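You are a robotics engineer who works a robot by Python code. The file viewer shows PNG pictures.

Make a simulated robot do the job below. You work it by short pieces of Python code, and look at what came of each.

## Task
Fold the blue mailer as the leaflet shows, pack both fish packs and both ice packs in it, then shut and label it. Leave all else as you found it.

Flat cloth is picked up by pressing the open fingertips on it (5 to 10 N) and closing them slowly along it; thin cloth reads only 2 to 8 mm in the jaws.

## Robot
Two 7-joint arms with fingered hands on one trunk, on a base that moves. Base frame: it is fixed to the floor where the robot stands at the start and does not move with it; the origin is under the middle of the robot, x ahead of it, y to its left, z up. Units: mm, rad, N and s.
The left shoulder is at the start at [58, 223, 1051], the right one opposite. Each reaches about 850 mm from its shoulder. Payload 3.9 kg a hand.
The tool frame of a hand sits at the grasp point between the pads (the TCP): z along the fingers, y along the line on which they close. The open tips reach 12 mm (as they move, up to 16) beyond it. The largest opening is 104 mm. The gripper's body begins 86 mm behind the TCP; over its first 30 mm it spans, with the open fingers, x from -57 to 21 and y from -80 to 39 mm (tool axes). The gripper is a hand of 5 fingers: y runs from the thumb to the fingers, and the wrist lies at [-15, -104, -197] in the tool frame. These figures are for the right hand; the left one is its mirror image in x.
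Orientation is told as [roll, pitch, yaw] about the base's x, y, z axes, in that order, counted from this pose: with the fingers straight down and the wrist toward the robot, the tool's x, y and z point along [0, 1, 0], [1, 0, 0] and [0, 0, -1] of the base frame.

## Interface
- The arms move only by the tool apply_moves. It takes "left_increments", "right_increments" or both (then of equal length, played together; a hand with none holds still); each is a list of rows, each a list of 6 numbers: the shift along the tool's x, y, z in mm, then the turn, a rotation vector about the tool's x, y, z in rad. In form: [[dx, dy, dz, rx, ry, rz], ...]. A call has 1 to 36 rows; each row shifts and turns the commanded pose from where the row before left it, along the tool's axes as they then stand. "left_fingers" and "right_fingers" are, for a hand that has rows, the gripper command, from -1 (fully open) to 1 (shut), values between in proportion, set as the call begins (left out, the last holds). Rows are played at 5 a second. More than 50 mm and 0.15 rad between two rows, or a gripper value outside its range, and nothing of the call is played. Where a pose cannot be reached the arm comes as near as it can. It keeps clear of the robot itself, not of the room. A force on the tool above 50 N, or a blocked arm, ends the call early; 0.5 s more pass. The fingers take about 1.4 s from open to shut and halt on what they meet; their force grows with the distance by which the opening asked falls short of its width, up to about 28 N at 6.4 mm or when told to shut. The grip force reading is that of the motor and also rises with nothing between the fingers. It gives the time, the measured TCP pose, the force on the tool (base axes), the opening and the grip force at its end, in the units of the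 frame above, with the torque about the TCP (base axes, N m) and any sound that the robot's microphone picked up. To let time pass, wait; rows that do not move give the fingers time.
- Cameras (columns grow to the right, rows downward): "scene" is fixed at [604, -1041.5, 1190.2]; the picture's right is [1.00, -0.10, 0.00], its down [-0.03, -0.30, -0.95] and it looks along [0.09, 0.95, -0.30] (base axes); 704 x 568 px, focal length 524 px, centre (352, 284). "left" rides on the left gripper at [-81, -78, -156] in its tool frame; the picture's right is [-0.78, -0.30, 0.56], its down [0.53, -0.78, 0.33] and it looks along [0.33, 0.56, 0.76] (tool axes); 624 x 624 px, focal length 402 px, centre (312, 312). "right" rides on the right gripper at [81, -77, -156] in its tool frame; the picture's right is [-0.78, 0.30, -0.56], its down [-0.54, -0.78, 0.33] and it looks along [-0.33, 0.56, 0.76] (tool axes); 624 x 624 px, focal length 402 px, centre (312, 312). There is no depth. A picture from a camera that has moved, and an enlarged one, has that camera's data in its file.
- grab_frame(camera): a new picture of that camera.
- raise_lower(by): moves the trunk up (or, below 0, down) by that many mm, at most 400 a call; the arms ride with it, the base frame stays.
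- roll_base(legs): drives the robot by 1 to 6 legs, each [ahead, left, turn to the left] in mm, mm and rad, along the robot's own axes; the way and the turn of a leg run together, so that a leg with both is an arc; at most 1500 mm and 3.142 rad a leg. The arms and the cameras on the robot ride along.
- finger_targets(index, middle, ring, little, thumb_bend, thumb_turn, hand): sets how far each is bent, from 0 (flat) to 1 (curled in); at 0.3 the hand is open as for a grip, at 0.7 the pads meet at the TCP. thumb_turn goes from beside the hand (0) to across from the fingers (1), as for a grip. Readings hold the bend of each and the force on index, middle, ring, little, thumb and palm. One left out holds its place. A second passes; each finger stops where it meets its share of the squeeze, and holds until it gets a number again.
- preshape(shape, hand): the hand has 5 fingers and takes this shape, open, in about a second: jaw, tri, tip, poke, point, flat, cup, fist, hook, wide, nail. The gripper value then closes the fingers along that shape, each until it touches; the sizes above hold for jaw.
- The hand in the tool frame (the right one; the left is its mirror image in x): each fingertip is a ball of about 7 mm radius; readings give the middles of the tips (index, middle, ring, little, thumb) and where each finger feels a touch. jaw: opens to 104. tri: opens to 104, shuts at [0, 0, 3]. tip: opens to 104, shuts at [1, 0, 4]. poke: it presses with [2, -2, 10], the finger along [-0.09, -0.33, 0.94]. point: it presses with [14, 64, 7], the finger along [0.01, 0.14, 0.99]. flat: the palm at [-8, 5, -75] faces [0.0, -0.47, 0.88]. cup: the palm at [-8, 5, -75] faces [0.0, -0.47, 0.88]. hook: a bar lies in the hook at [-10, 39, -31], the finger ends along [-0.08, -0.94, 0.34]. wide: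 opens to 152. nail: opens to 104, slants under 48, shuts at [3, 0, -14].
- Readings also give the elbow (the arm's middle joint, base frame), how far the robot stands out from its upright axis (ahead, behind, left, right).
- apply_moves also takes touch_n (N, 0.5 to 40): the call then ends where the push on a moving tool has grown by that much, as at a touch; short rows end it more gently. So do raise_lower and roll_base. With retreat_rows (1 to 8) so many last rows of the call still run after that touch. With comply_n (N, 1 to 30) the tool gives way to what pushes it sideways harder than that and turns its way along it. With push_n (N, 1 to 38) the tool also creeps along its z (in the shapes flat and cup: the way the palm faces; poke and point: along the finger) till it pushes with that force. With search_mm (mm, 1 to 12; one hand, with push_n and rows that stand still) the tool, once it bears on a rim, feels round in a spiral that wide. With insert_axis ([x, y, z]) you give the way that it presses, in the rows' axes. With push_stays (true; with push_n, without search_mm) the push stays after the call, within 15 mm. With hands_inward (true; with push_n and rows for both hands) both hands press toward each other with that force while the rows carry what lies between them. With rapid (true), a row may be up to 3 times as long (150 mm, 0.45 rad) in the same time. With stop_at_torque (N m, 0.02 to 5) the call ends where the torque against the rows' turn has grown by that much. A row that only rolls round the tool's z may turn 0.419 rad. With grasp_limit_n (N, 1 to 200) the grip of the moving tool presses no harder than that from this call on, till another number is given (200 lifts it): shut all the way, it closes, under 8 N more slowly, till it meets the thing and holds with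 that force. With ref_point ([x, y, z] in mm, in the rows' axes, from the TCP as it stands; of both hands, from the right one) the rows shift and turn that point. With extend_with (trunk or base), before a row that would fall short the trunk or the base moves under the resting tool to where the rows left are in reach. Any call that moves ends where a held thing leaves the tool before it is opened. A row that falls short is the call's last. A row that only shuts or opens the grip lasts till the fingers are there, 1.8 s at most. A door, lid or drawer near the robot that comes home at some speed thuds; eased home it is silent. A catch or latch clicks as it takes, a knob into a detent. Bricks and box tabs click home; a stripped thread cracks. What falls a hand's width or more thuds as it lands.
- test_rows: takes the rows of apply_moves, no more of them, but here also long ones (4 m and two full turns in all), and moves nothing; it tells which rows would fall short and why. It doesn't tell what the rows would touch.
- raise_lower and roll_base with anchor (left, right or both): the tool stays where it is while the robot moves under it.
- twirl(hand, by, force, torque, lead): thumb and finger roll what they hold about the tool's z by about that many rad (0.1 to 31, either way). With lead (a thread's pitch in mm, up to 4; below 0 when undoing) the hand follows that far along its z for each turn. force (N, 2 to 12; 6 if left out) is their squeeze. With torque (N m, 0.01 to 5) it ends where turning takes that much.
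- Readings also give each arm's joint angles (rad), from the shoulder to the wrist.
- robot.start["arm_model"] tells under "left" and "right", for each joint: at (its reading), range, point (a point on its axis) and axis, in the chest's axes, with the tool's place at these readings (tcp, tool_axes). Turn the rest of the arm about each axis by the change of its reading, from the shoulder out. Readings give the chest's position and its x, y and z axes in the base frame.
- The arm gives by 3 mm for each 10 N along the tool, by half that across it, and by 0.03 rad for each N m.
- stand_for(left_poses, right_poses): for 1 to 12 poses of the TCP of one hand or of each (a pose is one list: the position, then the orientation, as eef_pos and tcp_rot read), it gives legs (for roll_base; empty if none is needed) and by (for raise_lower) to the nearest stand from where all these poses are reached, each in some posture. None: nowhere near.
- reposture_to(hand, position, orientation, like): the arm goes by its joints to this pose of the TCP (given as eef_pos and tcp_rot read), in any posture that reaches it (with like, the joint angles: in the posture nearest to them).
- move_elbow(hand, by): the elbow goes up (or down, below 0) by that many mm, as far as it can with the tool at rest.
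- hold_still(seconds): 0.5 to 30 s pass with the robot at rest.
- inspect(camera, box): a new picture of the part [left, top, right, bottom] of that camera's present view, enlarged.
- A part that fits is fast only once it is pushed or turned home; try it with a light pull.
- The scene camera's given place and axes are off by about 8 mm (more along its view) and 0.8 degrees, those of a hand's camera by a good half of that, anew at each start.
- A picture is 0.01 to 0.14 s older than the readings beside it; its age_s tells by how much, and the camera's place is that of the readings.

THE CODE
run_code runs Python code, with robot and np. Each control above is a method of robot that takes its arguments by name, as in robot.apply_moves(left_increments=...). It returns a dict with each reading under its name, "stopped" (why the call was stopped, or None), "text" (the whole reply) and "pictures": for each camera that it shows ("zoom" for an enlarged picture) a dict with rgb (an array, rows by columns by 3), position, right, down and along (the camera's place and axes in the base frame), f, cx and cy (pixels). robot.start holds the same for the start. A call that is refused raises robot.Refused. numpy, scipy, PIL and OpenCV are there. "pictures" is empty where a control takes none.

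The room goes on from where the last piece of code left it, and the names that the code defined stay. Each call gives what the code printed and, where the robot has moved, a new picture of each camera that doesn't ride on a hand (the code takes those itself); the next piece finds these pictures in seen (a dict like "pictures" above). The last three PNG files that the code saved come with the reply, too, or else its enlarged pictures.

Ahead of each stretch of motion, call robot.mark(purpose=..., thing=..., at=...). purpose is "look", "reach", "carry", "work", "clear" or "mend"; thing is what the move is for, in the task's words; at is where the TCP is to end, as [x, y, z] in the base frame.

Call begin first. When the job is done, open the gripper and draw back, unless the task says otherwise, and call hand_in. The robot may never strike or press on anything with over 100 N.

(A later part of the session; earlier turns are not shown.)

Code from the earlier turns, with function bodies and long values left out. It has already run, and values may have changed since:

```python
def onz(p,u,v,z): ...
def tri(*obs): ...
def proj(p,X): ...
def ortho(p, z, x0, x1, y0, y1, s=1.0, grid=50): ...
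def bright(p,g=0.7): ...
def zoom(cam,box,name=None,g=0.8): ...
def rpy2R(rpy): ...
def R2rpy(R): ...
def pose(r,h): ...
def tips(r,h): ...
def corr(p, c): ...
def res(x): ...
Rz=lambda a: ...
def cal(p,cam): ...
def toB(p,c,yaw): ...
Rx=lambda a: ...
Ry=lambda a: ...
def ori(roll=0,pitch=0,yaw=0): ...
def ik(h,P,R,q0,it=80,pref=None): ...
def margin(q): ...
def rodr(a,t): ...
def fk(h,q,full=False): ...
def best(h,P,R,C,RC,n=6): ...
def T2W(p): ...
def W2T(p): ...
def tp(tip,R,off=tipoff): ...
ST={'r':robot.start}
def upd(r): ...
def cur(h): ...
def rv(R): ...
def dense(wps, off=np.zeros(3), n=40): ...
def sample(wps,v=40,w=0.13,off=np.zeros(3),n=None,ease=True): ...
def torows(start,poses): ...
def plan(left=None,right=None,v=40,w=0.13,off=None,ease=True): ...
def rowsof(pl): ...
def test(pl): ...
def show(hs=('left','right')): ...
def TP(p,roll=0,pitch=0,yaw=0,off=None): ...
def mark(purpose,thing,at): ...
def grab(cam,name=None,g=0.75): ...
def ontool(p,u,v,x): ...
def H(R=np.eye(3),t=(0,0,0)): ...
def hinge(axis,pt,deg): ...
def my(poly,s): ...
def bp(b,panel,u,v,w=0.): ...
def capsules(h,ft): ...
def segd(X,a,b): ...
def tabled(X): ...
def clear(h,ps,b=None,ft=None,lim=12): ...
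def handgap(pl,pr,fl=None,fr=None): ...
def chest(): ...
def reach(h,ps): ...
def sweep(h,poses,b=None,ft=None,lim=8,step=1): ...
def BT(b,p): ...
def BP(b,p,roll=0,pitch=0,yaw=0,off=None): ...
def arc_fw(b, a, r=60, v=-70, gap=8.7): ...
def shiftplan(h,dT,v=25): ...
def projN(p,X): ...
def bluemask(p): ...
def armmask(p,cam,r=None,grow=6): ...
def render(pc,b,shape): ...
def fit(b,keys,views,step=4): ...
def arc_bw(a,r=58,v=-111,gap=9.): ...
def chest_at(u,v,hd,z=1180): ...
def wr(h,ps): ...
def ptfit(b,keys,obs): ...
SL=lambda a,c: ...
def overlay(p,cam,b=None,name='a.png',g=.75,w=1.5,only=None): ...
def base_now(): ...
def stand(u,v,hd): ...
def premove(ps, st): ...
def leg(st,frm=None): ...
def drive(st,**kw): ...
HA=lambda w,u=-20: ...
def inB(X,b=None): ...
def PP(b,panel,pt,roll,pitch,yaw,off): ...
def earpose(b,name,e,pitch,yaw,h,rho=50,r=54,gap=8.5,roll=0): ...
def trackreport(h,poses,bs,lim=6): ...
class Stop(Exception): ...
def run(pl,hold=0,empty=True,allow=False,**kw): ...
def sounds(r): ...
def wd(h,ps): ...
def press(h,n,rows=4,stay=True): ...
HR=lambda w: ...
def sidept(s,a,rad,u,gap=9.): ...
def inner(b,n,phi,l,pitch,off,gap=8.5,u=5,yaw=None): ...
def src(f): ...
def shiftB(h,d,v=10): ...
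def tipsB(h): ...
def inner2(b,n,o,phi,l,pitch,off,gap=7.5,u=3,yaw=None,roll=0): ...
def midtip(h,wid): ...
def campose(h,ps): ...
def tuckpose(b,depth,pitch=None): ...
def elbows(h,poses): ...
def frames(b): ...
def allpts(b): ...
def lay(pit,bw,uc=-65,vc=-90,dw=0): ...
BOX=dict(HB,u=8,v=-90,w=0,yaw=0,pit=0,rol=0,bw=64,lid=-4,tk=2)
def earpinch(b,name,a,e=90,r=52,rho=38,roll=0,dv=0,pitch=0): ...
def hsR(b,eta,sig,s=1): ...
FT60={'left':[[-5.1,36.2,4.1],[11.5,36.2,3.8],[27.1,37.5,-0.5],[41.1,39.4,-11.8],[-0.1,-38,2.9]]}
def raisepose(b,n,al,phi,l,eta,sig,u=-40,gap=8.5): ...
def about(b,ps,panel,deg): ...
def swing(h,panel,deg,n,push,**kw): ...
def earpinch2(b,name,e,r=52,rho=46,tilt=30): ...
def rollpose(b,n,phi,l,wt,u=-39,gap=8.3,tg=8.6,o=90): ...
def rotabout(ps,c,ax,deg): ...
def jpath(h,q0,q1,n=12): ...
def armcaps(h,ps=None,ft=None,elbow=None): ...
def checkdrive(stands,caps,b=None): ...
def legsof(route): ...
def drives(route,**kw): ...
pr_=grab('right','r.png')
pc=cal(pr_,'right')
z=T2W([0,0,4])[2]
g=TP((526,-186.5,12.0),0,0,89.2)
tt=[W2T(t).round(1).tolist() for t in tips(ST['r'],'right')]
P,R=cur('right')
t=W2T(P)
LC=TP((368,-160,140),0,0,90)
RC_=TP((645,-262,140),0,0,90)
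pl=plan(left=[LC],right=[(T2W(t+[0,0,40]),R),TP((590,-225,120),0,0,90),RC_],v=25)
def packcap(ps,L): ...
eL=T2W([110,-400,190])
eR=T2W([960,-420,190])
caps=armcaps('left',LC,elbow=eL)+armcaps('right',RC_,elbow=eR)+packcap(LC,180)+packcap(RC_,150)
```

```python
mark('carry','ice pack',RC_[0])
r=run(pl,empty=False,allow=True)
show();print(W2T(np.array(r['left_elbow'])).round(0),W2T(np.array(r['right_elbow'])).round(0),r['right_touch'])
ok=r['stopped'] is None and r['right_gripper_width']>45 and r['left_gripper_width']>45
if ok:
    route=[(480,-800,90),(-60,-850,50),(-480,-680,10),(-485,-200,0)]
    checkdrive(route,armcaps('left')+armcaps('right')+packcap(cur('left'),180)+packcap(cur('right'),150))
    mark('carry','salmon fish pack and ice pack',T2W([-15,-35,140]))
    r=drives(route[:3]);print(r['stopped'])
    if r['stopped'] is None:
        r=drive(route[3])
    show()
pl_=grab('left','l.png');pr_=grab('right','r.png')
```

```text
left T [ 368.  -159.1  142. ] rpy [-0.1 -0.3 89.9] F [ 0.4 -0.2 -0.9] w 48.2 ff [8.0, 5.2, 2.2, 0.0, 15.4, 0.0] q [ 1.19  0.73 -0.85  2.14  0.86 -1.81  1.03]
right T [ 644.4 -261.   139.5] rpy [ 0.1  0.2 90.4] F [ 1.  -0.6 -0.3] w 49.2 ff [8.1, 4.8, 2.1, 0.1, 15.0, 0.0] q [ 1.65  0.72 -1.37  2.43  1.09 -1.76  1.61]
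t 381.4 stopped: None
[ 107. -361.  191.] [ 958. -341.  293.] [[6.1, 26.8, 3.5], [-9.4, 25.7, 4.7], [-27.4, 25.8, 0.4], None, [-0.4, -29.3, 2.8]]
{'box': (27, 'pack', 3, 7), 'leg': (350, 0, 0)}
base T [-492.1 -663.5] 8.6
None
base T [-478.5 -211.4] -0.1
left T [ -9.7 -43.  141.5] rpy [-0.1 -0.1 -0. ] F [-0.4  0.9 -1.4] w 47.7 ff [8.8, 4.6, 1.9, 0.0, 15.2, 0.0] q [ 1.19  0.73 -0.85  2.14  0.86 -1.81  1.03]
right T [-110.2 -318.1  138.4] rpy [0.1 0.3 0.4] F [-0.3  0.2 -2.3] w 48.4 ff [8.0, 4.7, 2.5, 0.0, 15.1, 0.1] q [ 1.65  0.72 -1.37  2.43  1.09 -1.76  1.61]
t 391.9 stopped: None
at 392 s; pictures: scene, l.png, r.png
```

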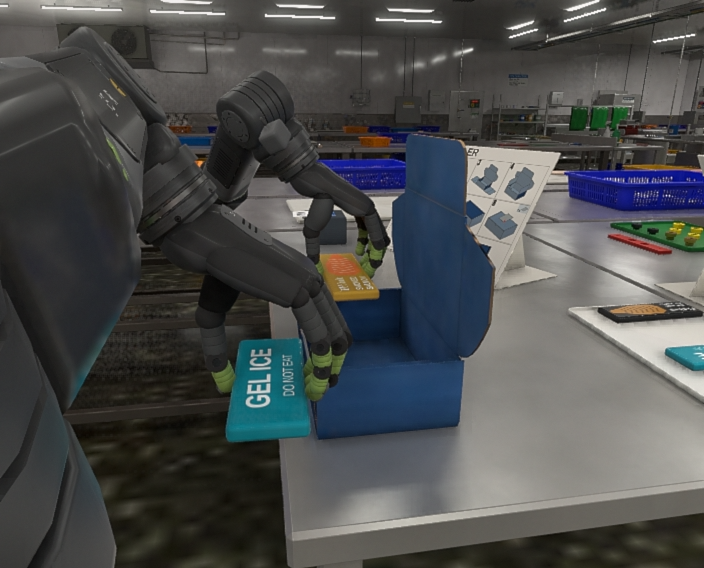

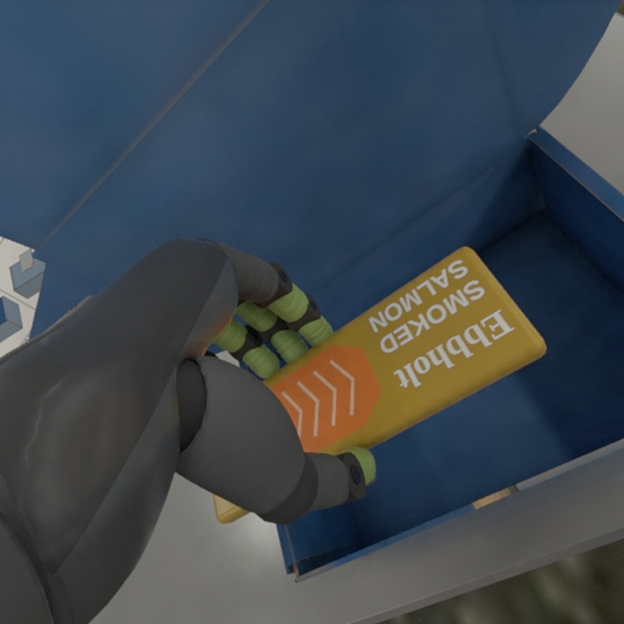

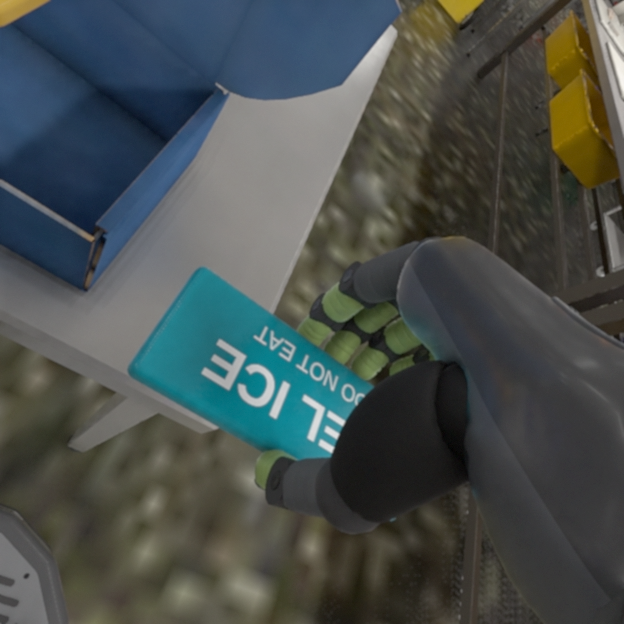

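```python
overlay(pl_,'left',BOX,'a.png',only=['base','fw','bw','lid','tk','dL','dR','sL','sR']);overlay(pr_,'right',BOX,'b.png',only=['base','fw','bw','lid','tk','dL','dR','sL','sR'])
# pack in hand
P,R=cur('left');pc=cal(pl_,'left')
z=P[2]+1
for px in ((470,244),(549,352),(219,523)): print((R.T@(onz(pc,*px,z)-P)).round(1))
P,R=cur('right');pc=cal(pr_,'right');z=P[2]+1
for px in ((201,265),(126,372)): print((R.T@(onz(pc,*px,z)-P)).round(1))
for u in (-12,-6,0,6):
    print(u,clear('left',BP(BOX,(u,0,13),0,0,0),ft=FT60['left'],lim=25))
```

```text
[-84.7  24.1  -0.9]
[-84.2 -30.6  -0.9]
[ 80.4 -31.2  -1.1]
[70.7 25.5 -1.1]
[ 72.8 -30.1  -0.8]
-12 {'index3-base': 2.2, 'middle3-base': 2.4, 'thumb3-base': 2.5, 'index3-table': 4.9, 'thumb3-table': 5.1, 'middle3-table': 5.2, 'ring3-base': 6.8, 'ring3-table': 9.5, 'thumb1-fw': 14.8, 'thumb2-fw': 15.8, 'index2-base': 17.5, 'thumb3-fw': 17.8, 'little3-base': 18.0, 'middle2-base': 18.1, 'index2-table': 20.2, 'thumb2-base': 20.4, 'little3-table': 20.8, 'middle2-table': 20.9, 'ring2-base': 22.2, 'thumb2-table': 23.1, 'middle1-bw': 24.3, 'ring2-table': 24.9}
-6 {'thumb3-base': 2.3, 'index3-base': 2.4, 'middle3-base': 2.6, 'index3-table': 4.9, 'thumb3-table': 5.1, 'middle3-table': 5.2, 'ring3-base': 6.8, 'ring3-table': 9.5, 'index2-base': 17.5, 'little3-base': 18.0, 'middle2-base': 18.2, 'middle1-bw': 18.3, 'ring1-bw': 19.1, 'middle2-bw': 19.8, 'index2-table': 20.2, 'thumb2-base': 20.3, 'ring2-bw': 20.6, 'little3-table': 20.8, 'thumb1-fw': 20.8, 'middle2-table': 20.9, 'thumb2-fw': 21.8, 'ring2-base': 22.2, 'thumb2-table': 23.1, 'thumb3-fw': 23.8, 'ring2-table': 24.9}
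0 {'index3-base': 2.2, 'middle3-base': 2.4, 'thumb3-base': 2.5, 'index3-table': 4.9, 'thumb3-table': 5.1, 'middle3-table': 5.2, 'ring3-base': 6.8, 'ring3-table': 9.5, 'middle1-bw': 12.3, 'ring1-bw': 13.1, 'middle2-bw': 13.8, 'ring2-bw': 14.6, 'index2-base': 17.5, 'little3-base': 18.0, 'middle2-base': 18.1, 'index2-table': 20.2, 'thumb2-base': 20.4, 'little3-table': 20.8, 'middle2-table': 20.9, 'ring2-base': 22.2, 'ring3-bw': 23.1, 'thumb2-table': 23.1, 'index1-bw': 23.6, 'middle3-bw': 23.6, 'ring1-lid': 23.7, 'middle1-lid': 23.9, 'ring2-table': 24.9}
6 {'thumb3-base': 2.3, 'index3-base': 2.4, 'middle3-base': 2.6, 'index3-table': 4.9, 'thumb3-table': 5.1, 'middle3-table': 5.2, 'middle1-bw': 6.3, 'ring3-base': 6.8, 'ring1-bw': 7.1, 'middle2-bw': 7.8, 'ring2-bw': 8.6, 'ring3-table': 9.5, 'ring3-bw': 17.1, 'index2-base': 17.5, 'index1-bw': 17.6, 'middle3-bw': 17.6, 'little3-base': 18.0, 'middle2-base': 18.2, 'middle1-lid': 18.7, 'ring1-lid': 18.9, 'index2-bw': 19.1, 'index2-table': 20.2, 'thumb2-base': 20.3, 'little3-table': 20.8, 'middle2-table': 20.9, 'ring2-lid': 22.0, 'ring2-base': 22.2, 'thumb2-table': 23.1, 'index3-bw': 23.9, 'little2-bw': 24.1, 'middle2-lid': 24.2, 'little1-bw': 24.2, 'ring2-table': 24.9}
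at 392 s; pictures: a.png, b.png
```

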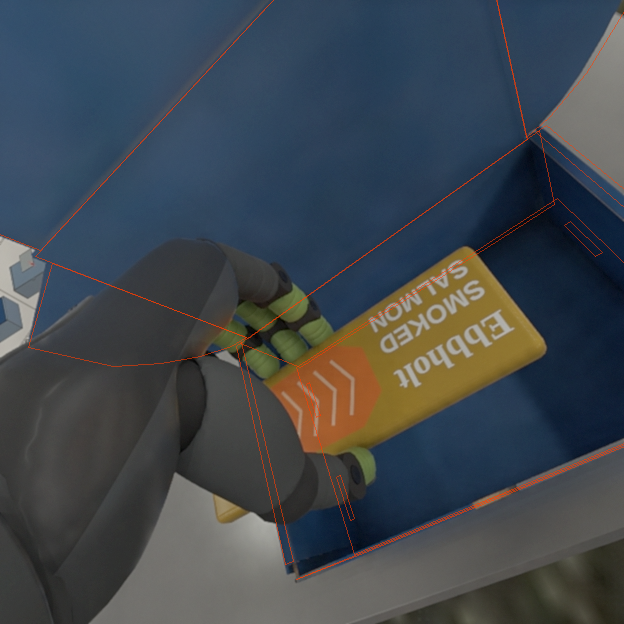

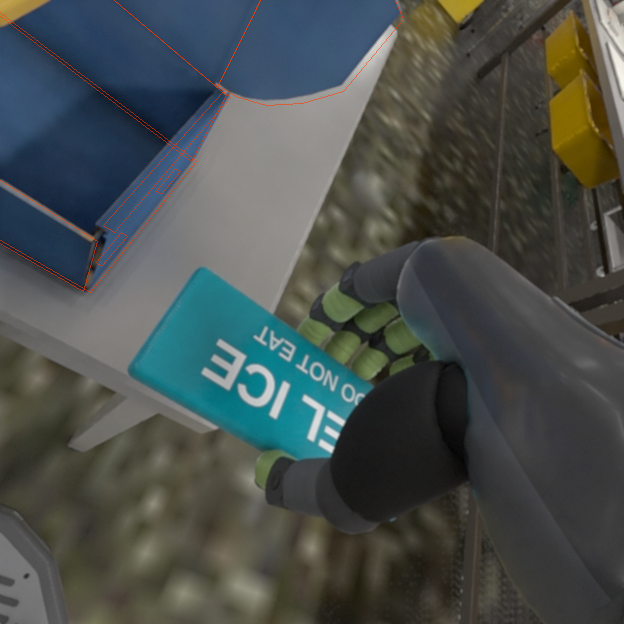

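```python
g=BP(BOX,(-5,2,9),0,0,0)
mark('carry','salmon fish pack',g[0])
pl=plan(left=[BP(BOX,(-7,3,115),0,0,0),BP(BOX,(-5,2,70),0,0,0),BP(BOX,(-5,2,22),0,0,0)],v=22)
sweep('left',pl['left'],lim=12)
r=run(pl,empty=False)
r=run(plan(left=[g],v=5,ease=False),touch_n=2.5,allow=True,empty=False)
show(('left',));print(tipsB('left'))
pl_=grab('left','l.png')
```

```text
clearance left {'middle3-base': (11.1, 7), 'thumb3-base': (11.1, 7), 'index3-base': (11.4, 7)}
  > stopped in row 3 (left hand): the force on the tool changed by as much as was asked; the commanded pose now lies on the row's line, as far along as the tool got
left T [ 11.5 -73.   13. ] rpy [ 0.1 -0.1  0.5] F [-1.1  0.5 -1. ] w 47.7 ff [8.3, 4.8, 2.2, 0.0, 15.5, 0.1] q [ 0.98  0.66 -1.04  2.02  0.55 -1.57  1.08]
t 395.3 stopped: stopped in row 3 (left hand): the force on the tool changed by as much as was asked; the commanded pose now lies on the row's line, as far along as the tool got
[[25.6, -2.8, 9.2], [27.5, 14.5, 8.9], [26.8, 30.8, 11.6], [23.9, 44.9, 25.4], [-38.3, 2.8, 9.5]]
at 395 s; pictures: scene, l.png
```

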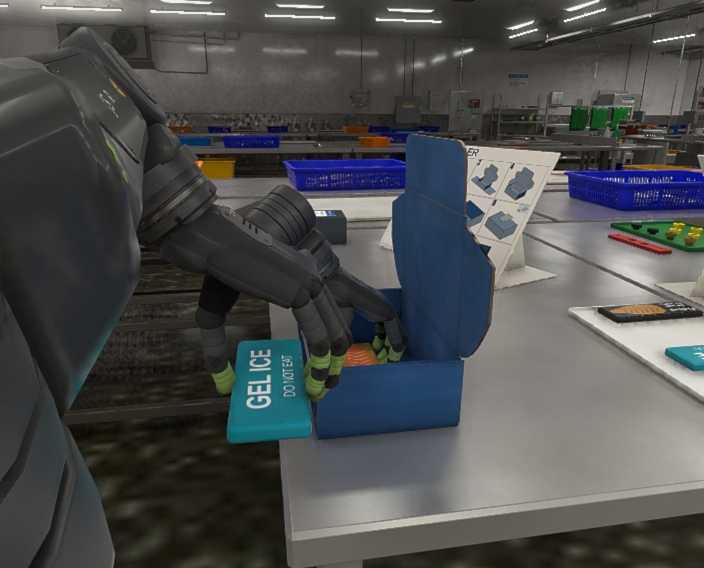

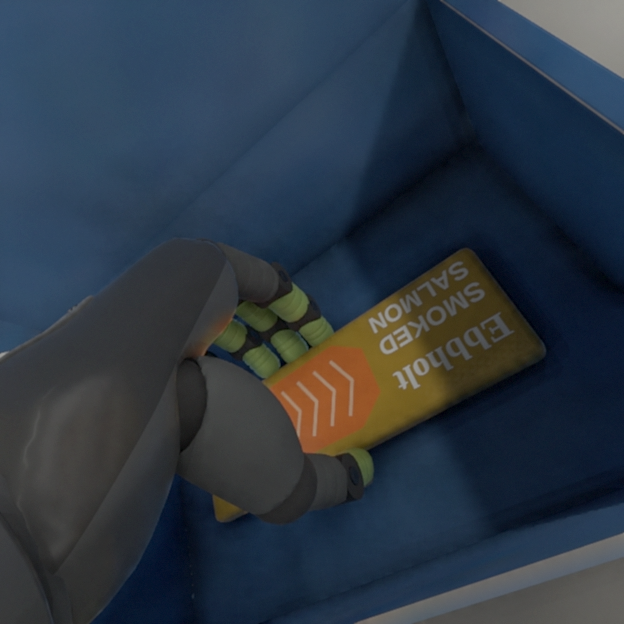

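```python
P,R=cur('left');t=W2T(P)
LW=TP((-45,165,140),0,0,0)
mark('clear','salmon fish pack',LW[0])
r=upd(robot.apply_moves(left_increments=[[0]*6],left_fingers=-0.22));sounds(r)
print(r['left_gripper_width'],r['left_finger forces'])
P,R=cur('left')
pa=plan(left=[(P+[0,0,95],R),TP((-5,-30,138),0,0,0),TP((-25,60,140),0,0,0),LW],v=36)
N=len(pa['left'])
rp=sample([cur('right'),BP(BOX,(-25,-110,135),0,0,0),BP(BOX,(-7,-8,122),0,0,0)],n=N-2)
pa['right']=[cur('right')]*4+rp;pa['left']+=[pa['left'][-1]]*2
print([handgap(a,b)[0] for a,b in zip(pa['left'],pa['right'])]);sweep('left',pa['left'],lim=12);sweep('right',pa['right'],lim=20);test(pa)
```

```text
63.3 [0.0, 0.0, 0.0, 0.1, 0.0, 0.1]
[115.6, 113.2, 100.6, 100.3, 97.5, 89.3, 88.7, 92.4, 97.6, 102.2, 90.0, 62.1, 49.1]
 clearance left {}
 clearance right {'middle1-lid': (19.4, 12)}
TEST 13 every row is in reach
left fingertips at the last pose, as now bent (base frame): [[650.0, -177.0, 989.0], [649.0, -160.0, 989.0], [648.0, -143.0, 993.0], [649.0, -129.0, 1005.0], [571.0, -176.0, 990.0]]
right fingertips at the last pose, as now bent (base frame): [[714.0, -409.0, 972.0], [715.0, -426.0, 972.0], [716.0, -443.0, 975.0], [715.0, -457.0, 988.0], [649.0, -420.0, 973.0]]
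at 397 s; pictures: scene
```

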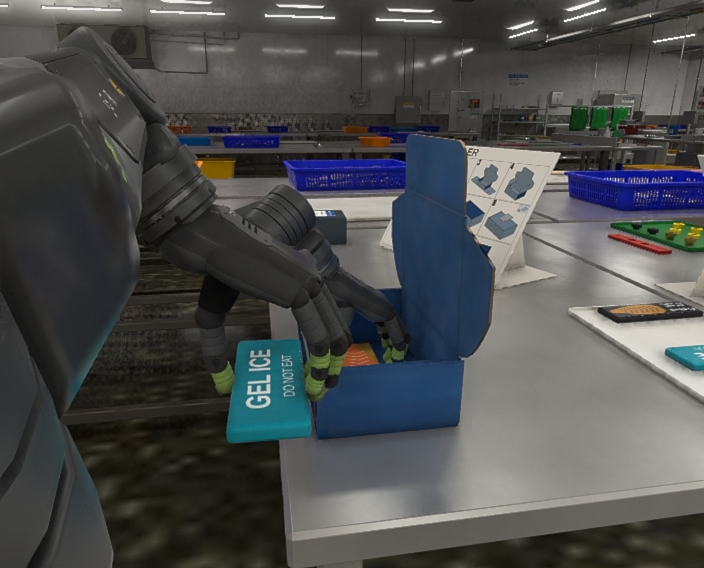

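```python
r=run(pa,empty=False)
g=BP(BOX,(-4.5,0,20),0,0,0.3)
mark('carry','ice pack',g[0])
pl=plan(right=[BP(BOX,(-4.5,0,85),0,0,0.3),BP(BOX,(-4.5,0,35),0,0,0.3)],v=22)
sweep('right',pl['right'],lim=12)
r=run(pl,empty=False)
r=run(plan(right=[g],v=5,ease=False),touch_n=2.5,allow=True,empty=False)
show();print(tipsB('right'))
pl_=grab('left','l.png');pr_=grab('right','r.png')
```

```text
clearance right {}
  > stopped in row 4 (right hand): the force on the tool changed by as much as was asked; the commanded pose now lies on the row's line, as far along as the tool got
left T [-44.4 165.5 141.5] rpy [0.1 0.3 0.1] F [-0.4 -0.2 -0.7] w 63.4 ff [0.0, 0.1, 0.1, 0.0, 0.0, 0.0] q [ 0.85  1.42 -0.54  2.11  1.23 -1.32  0.64]
right T [ 10.8 -74.4  24.3] rpy [0.  0.1 0.4] F [ 0.2  0.4 -1.7] w 48.3 ff [8.5, 4.8, 1.7, 0.0, 15.0, 0.0] q [ 1.47 -0.06 -1.6   1.46  0.76 -1.51  1.55]
t 403.3 stopped: stopped in row 4 (right hand): the force on the tool changed by as much as was asked; the commanded pose now lies on the row's line, as far along as the tool got
[[26.5, 7.7, 20.0], [27.4, -10.1, 21.0], [26.6, -24.8, 24.8], [22.9, -40.6, 36.1], [-39.3, 2.6, 21.3]]
at 403 s; pictures: scene, l.png, r.png
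```

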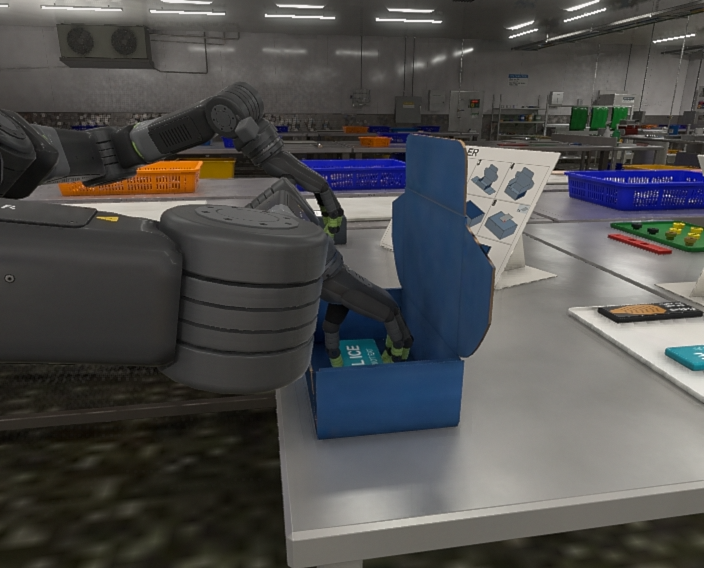

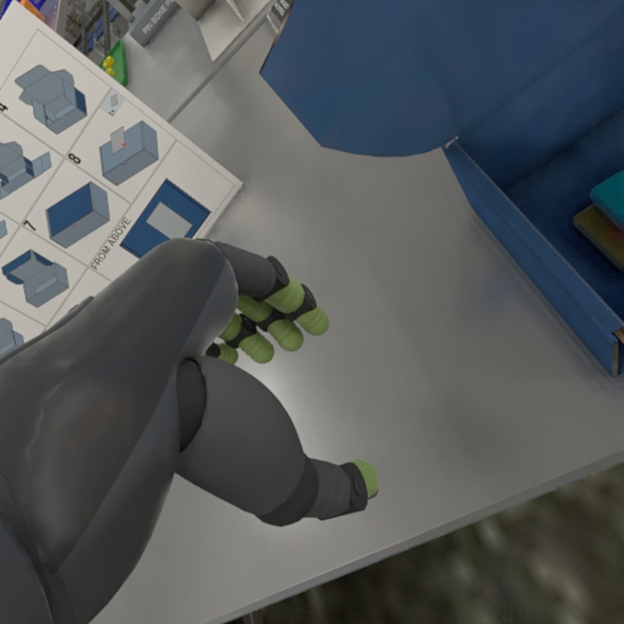

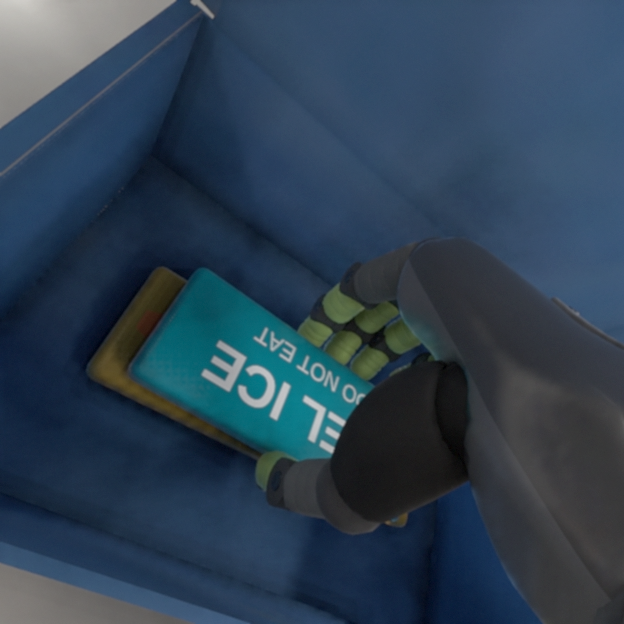

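```python
zoom('left',(0,40,260,330),'z.png',g=0.9)
P,R=cur('right')
bx=W2T(base_now()[0])[:2];print(bx)
# carry poses for the return (rel. to base): left (480,150), right (400,-120)
LC=TP((bx[0]+470,bx[1]+170,140),0,0,0);RC_=TP((bx[0]+385,bx[1]-105,140),0,0,0)
rp=sample([cur('right'),(P+[0,0,80],R),TP((-10,-130,138),0,0,0),RC_],v=36)
N=len(rp);lp=[cur('left')]*5+sample([cur('left'),LC],n=N-4);rp=rp+[rp[-1]]
pa=dict(left=lp,right=rp)
print([handgap(a,b)[0] for a,b in zip(pa['left'],pa['right'])]);sweep('left',pa['left'],lim=20);sweep('right',pa['right'],lim=12,ft=FT60['right']);test(pa)
caps=armcaps('left',LC,elbow=T2W([-215,205,190]))+armcaps('right',RC_,elbow=T2W([-190,-635,293]))
route=[(-480,-680,10),(-60,-850,50),(480,-800,90),(530,-640,90)]
checkdrive(route,caps)
```

```text
[-478.46713908 -211.33718244]
[85.4, 61.3, 47.0, 62.0, 88.4, 101.3, 99.1, 99.5, 102.7, 108.6, 99.6, 87.5]
 clearance left {}
 clearance right {}
TEST 12 every row is in reach
left fingertips at the last pose, as now bent (base frame): [[703.0, -380.0, 989.0], [703.0, -363.0, 989.0], [702.0, -346.0, 993.0], [703.0, -332.0, 1005.0], [625.0, -380.0, 990.0]]
right fingertips at the last pose, as now bent (base frame): [[631.0, -650.0, 987.0], [632.0, -667.0, 988.0], [633.0, -683.0, 991.0], [630.0, -698.0, 1003.0], [565.0, -660.0, 988.0]]
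{'box': (36, 'middle1', 0, 0), 'leg': (352, 3, 19)}
at 403 s; pictures: scene, z.png
```

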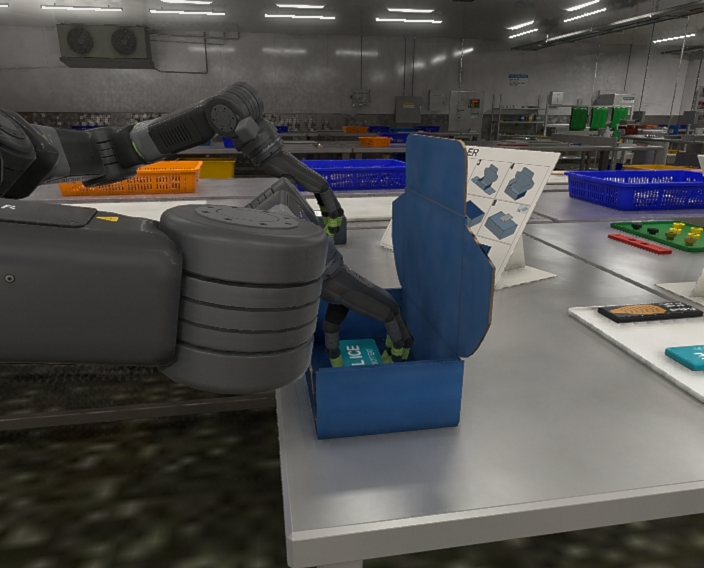

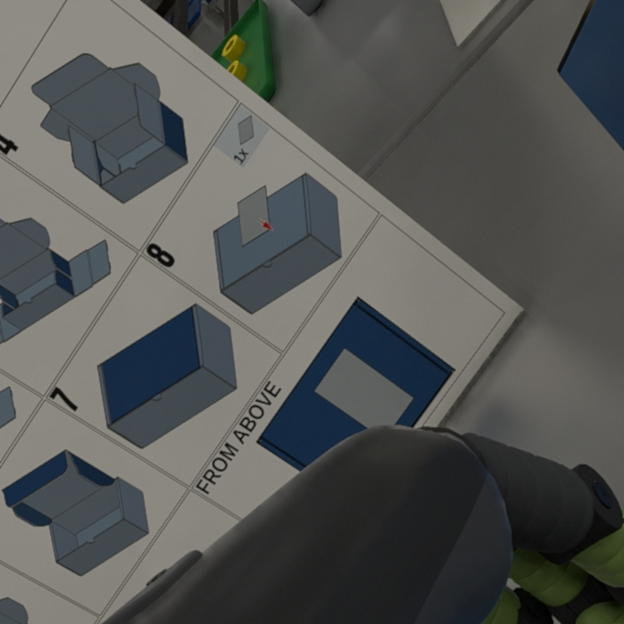

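```python
mark('clear','ice pack',RC_[0])
r=upd(robot.apply_moves(right_increments=[[0]*6],right_fingers=-0.22));sounds(r)
print(r['right_gripper_width'],r['right_finger forces'])
r=run(pa)
show();pl_=grab('left','l.png')
checkdrive(route,armcaps('left')+armcaps('right'))
mark('reach','mackerel fish pack',T2W([547,70,60]))
r=drives(route[:3]);print(r['stopped'])
if r['stopped'] is None: r=drive(route[3])
show();pl2=grab('left','l2.png');pr_=grab('right','r.png')
```

```text
63.5 [0.0, 0.0, 0.0, 0.1, 0.0, 0.0]
left T [ -9.2 -41.6 141.8] rpy [ 0.2 -0.1  0.1] F [ 0.4 -0.5 -0.1] w 63.4 ff [0.0, 0.0, 0.0, 0.0, 0.0, 0.0] q [ 1.17  0.7  -0.82  2.13  0.84 -1.84  1.  ]
right T [ -92.5 -318.1  138.2] rpy [ 0.2 -0.3  0.1] F [-0.  -0.2 -0.4] w 64.3 ff [0.1, 0.0, 0.1, 0.1, 0.0, 0.0] q [ 1.67  0.72 -1.41  2.38  1.07 -1.71  1.58]
t 408.2 stopped: None
{'box': (37, 'middle1', 0, 0), 'leg': (352, 3, 19)}
base T [ 471.3 -812. ] 88.3
None
base T [ 530.1 -640.8] 89.6
left T [ 361.8 -170.6  142.1] rpy [ 0.2 -0.1 89.9] F [-0.3 -0.2  0.4] w 63.4 ff [0.0, 0.0, 0.0, 0.1, 0.0, 0.0] q [ 1.17  0.7  -0.82  2.13  0.84 -1.84  1.  ]
right T [ 639.2 -257.1  138.1] rpy [ 0.2 -0.2 90. ] F [ 0.5 -0.   0.6] w 64.3 ff [0.1, 0.1, 0.0, 0.0, 0.0, 0.0] q [ 1.67  0.72 -1.41  2.38  1.07 -1.71  1.58]
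t 418.7 stopped: None
at 419 s; pictures: scene, l.png, l2.png, r.png
```

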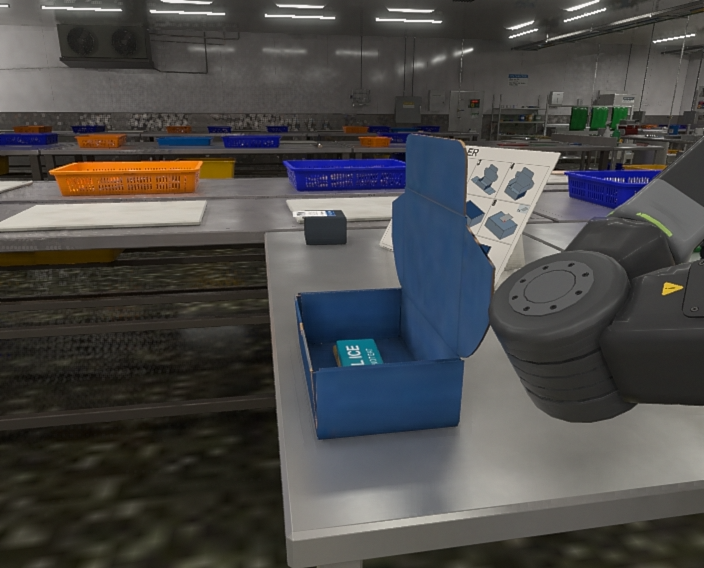

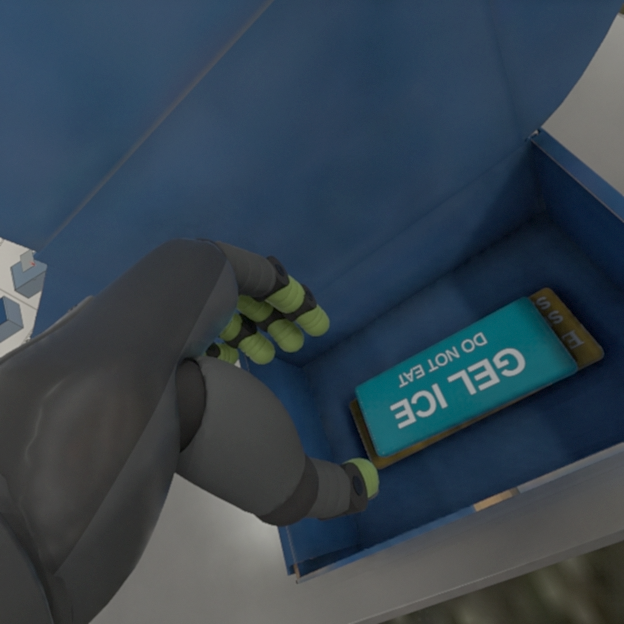

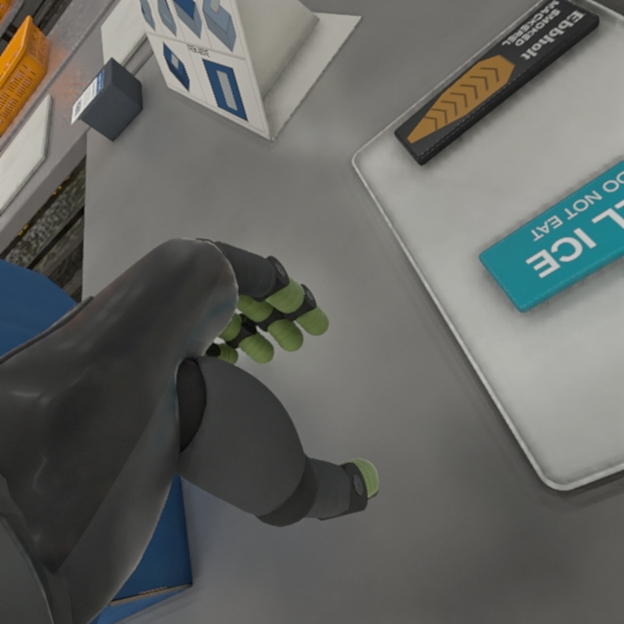

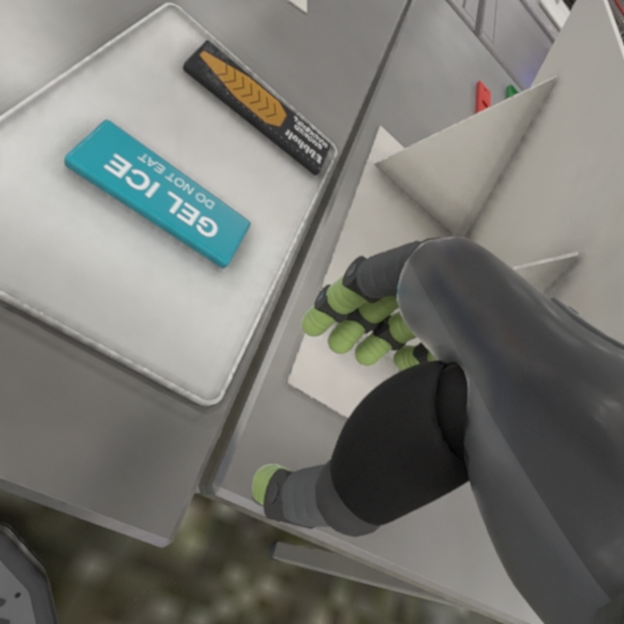

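```python
pc=cal(pl2,'left');z=T2W([0,0,12])[2]
for nm,px in dict(m1=(393,131),m2=(419,160),m3=(600,14),i1=(478,257),i2=(521,308)).items(): print(nm,W2T(onz(pc,*px,z)).round(1))
g=TP((547,69,50),0,0,91)
pl=plan(left=[TP((490,10,125),0,0,90.6),TP((545,66,75),0,0,91),g],v=40)
test(pl);print(min(handgap(a,cur('right')) for a in pl['left']),wd('left',TP((547,69,12),0,0,91)))
mark('reach','mackerel fish pack',T2W([547,69,12]))
r=run(pl);show(('left',));print(W2T(np.array(r['left_elbow'])).round(0))
pl_=grab('left','l.png');pr_=grab('right','r.png')
```

```text
m1 [461.9  93.2  12. ]
m2 [464.4  39.   12. ]
m3 [632.3  45.2  12. ]
i1 [455.4 -81.1  12. ]
i2 [ 458.  -133.3   12. ]
TEST 10 every row is in reach
left fingertips at the last pose, as now bent (base frame): [[1213.0, -188.0, 900.0], [1196.0, -189.0, 900.0], [1179.0, -190.0, 904.0], [1165.0, -189.0, 916.0], [1214.0, -266.0, 901.0]]
(94.9, 'cam', 'cam') 625
left T [547.   68.3  49.5] rpy [-0.1  0.  90.7] F [ 0.9 -0.1  0.2] w 63.4 ff [0.1, 0.1, 0.1, 0.1, 0.1, 0.1] q [ 1.48 -0.13 -1.22  0.55  0.75 -1.12  0.74]
t 421.5 stopped: None
[ 368. -290.  239.]
at 421 s; pictures: scene, l.png, r.png
```

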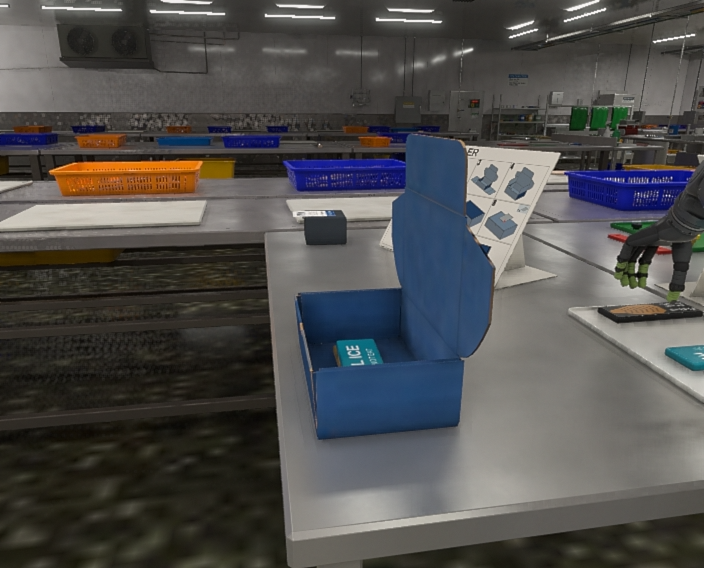

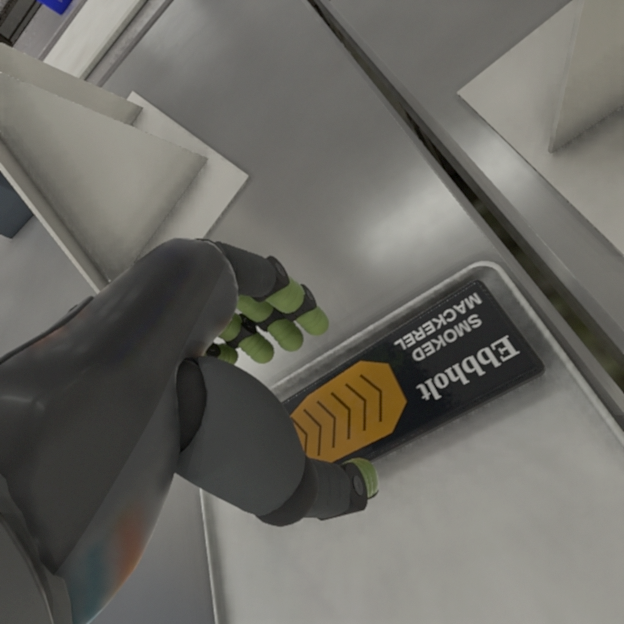

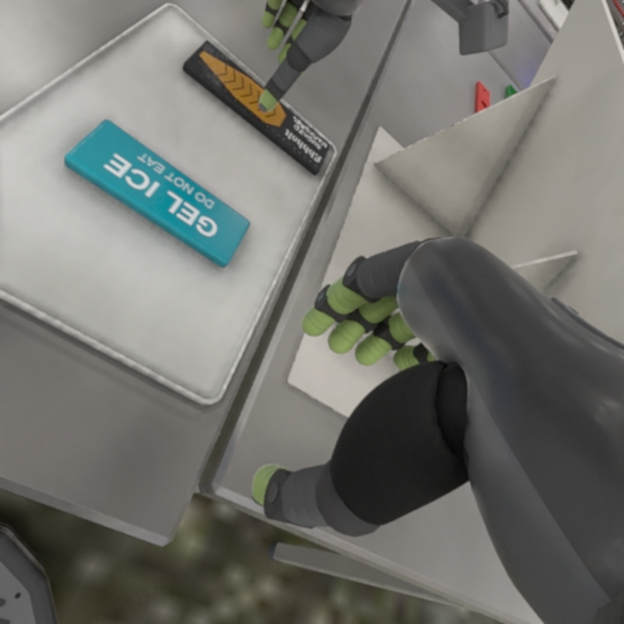

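```python
pc=cal(pl_,'left');z=T2W([0,0,12])[2]
for nm,px in dict(a=(476,277),b=(546,366),c=(283,403),d=(372,456)).items(): print(nm,W2T(onz(pc,*px,z)).round(1))
for w_ in (2,5):
    z=T2W([0,0,w_])[2]
    for nm,px in dict(r1=(460,271),r2=(380,323),r3=(285,388)).items(): print(w_,nm,W2T(onz(pc,*px,z)).round(1))
zz=zoom('left',(260,230,560,480),'z.png')
test(plan(left=[TP((547,69,12),0,0,91)],v=20))
```

```text
a [629.2  98.6  12. ]
b [632.2  44.   12. ]
c [496.9  92.4  12. ]
d [540.6  41.5  12. ]
2 r1 [624.4 112.3   2. ]
2 r2 [570.9 110.6   2. ]
2 r3 [494.8 106.1   2. ]
5 r1 [624.4 110.5   5. ]
5 r2 [571.7 108.9   5. ]
5 r3 [496.7 104.5   5. ]
TEST 3 every row is in reach
left fingertips at the last pose, as now bent (base frame): [[1213.0, -187.0, 862.0], [1196.0, -188.0, 862.0], [1179.0, -190.0, 866.0], [1165.0, -188.0, 878.0], [1214.0, -266.0, 863.0]]
at 421 s; pictures: scene, z.png
```

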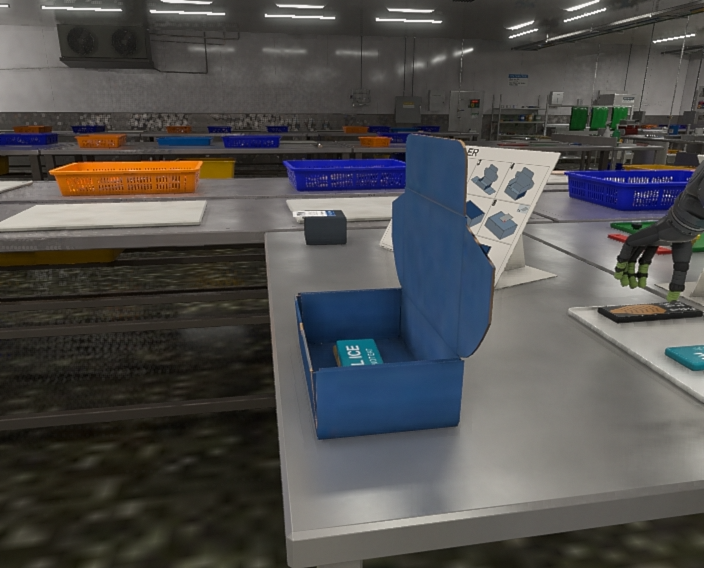

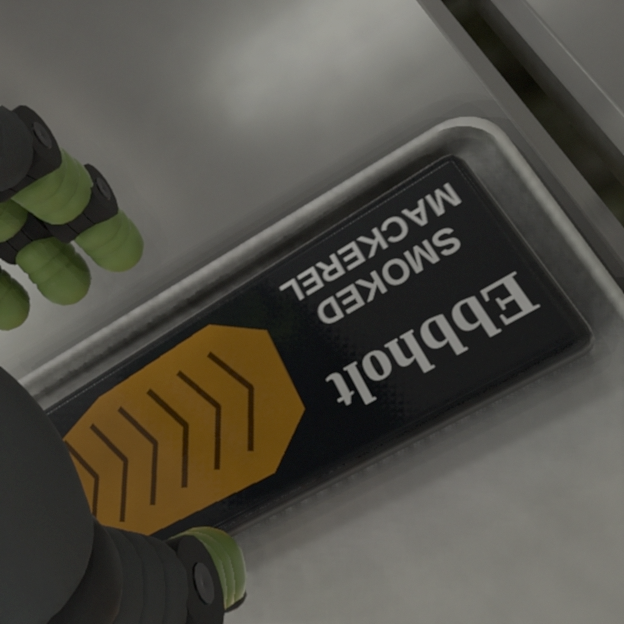

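```python
print(ST['r']['left_fingertips'])
g=TP((546,64.5,12.0),0,0,92.2)
r=run(plan(left=[TP((546,65.5,34),0,0,92.2),TP((546,65.5,24),0,0,92.2)],v=16))
r=run(plan(left=[TP((546,65.3,17),0,0,92.2),g],v=4,ease=False),touch_n=2,allow=True)
show(('left',));print([W2T(t).round(1).tolist() for t in tips(ST['r'],'left')],r['left_touch'])
p=grab('left','l.png');zz=zoom('left',(200,200,500,500),'z.png')
```

```text
[[-5.8, 38.4, 4.3], [11.0, 39.3, 4.1], [28.2, 39.7, -0.3], [42.7, 41.3, -12.3], [0.1, -40.2, 2.6]]
  > stopped in row 4 (left hand): the force on the tool changed by as much as was asked; the commanded pose now lies on the row's line, as far along as the tool got
left T [548.7  63.8  16.5] rpy [-0.1  0.2 92.2] F [-0.4 -1.6  1.7] w 62.7 ff [1.4, 0.5, 0.0, 0.0, 0.0, 0.1] q [ 1.46 -0.14 -1.36  0.51  0.83 -1.04  0.81]
t 424.3 stopped: stopped in row 4 (left hand): the force on the tool changed by as much as was asked; the commanded pose now lies on the row's line, as far along as the tool got
[[553.0, 102.4, 12.1], [535.6, 101.7, 12.8], [519.0, 102.4, 16.7], [504.4, 103.5, 28.6], [550.1, 23.7, 14.0]] [[-6.6, 40.9, 7.6], [10.6, 42.5, 8.6], None, None, None]
at 424 s; pictures: scene, l.png, z.png
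```

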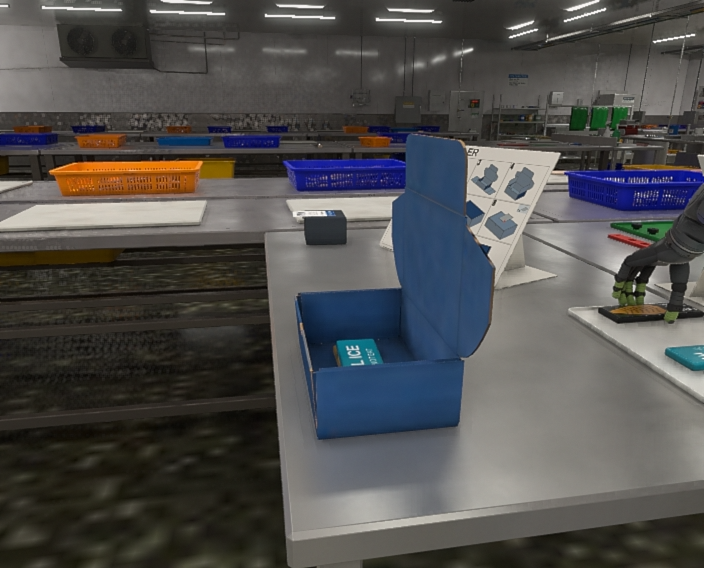

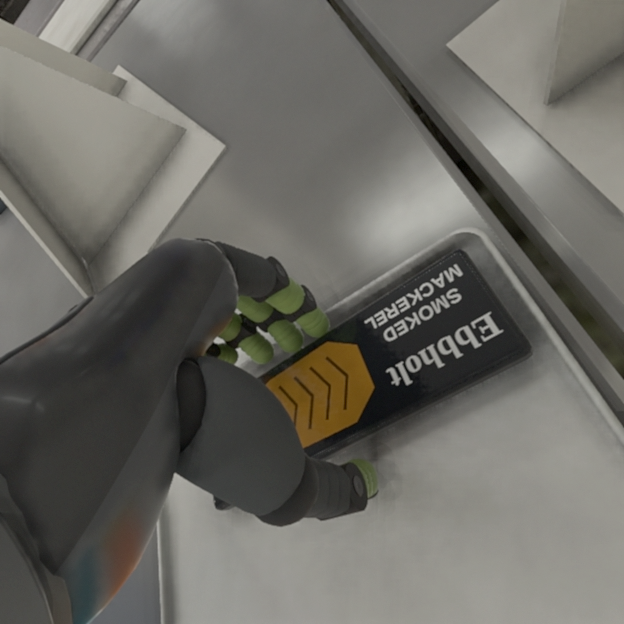

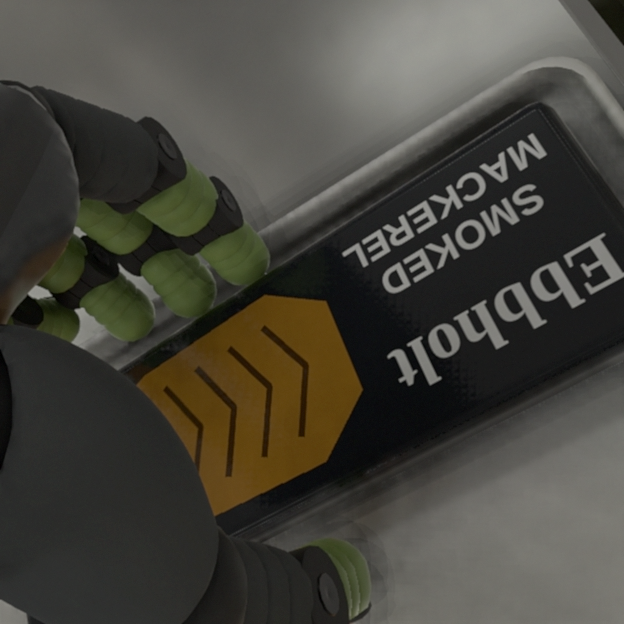

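```python
r=run(plan(left=[TP((548,61,16.3),0,0,92.2),TP((548,57.5,14),0,0,92.2),TP((548,56,12.3),0,0,92.2)],v=3.5,ease=False),touch_n=4,allow=True)
show(('left',));tt=[W2T(t).round(1).tolist() for t in tips(ST['r'],'left')];print(tt,r['left_touch'])
if tt[0][2]<9.8:
    r=upd(robot.apply_moves(left_increments=[[0]*6]*3,left_fingers=1.0,grasp_limit_n=16));sounds(r)
    show(('left',));print(r['left_fingertips'],r.get('left_touch'),r['left_finger_force'],r['left_wrist_torque'])
p=grab('left','l.png');pr_=grab('right','r.png')
```

```text
> stopped in row 3 (left hand): the force on the tool changed by as much as was asked; the commanded pose now lies on the row's line, as far along as the tool got
left T [546.8  59.7  12.6] rpy [ 0.1 -0.3 92.2] F [-0.7 -0.3  0.7] w 63.8 ff [0.0, 0.2, 0.0, 0.0, 0.8, 0.1] q [ 1.46 -0.09 -1.44  0.6   0.86 -1.05  0.88]
t 425.7 stopped: stopped in row 3 (left hand): the force on the tool changed by as much as was asked; the commanded pose now lies on the row's line, as far along as the tool got
[[551.1, 98.6, 8.7], [534.7, 98.5, 8.4], [517.0, 98.2, 13.2], [502.5, 99.2, 25.2], [548.2, 19.5, 9.8]] [None, None, None, None, [-4.1, -43.6, 12.4]]
left T [547.   59.4  12.7] rpy [ 0.1 -0.3 92.2] F [-0.5 -0.6  1.3] w 49.0 ff [8.2, 4.7, 1.9, 0.0, 15.6, 0.0] q [ 1.46 -0.09 -1.44  0.6   0.86 -1.05  0.88]
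t 427.0 stopped: None
[[-5.2, 30.9, 3.8], [12.0, 31.3, 4.6], [27.7, 31.5, -0.1], [42.0, 28.1, -12.3], [-1.2, -33.3, 3.5]] [[-6.2, 27.2, 4.7], [9.7, 27.2, 5.2], [27.5, 25.5, -0.7], None, [-1.4, -29.6, 4.6]] 16.2 [-0.03, 0.03, -0.04]
at 427 s; pictures: scene, l.png, r.png
```

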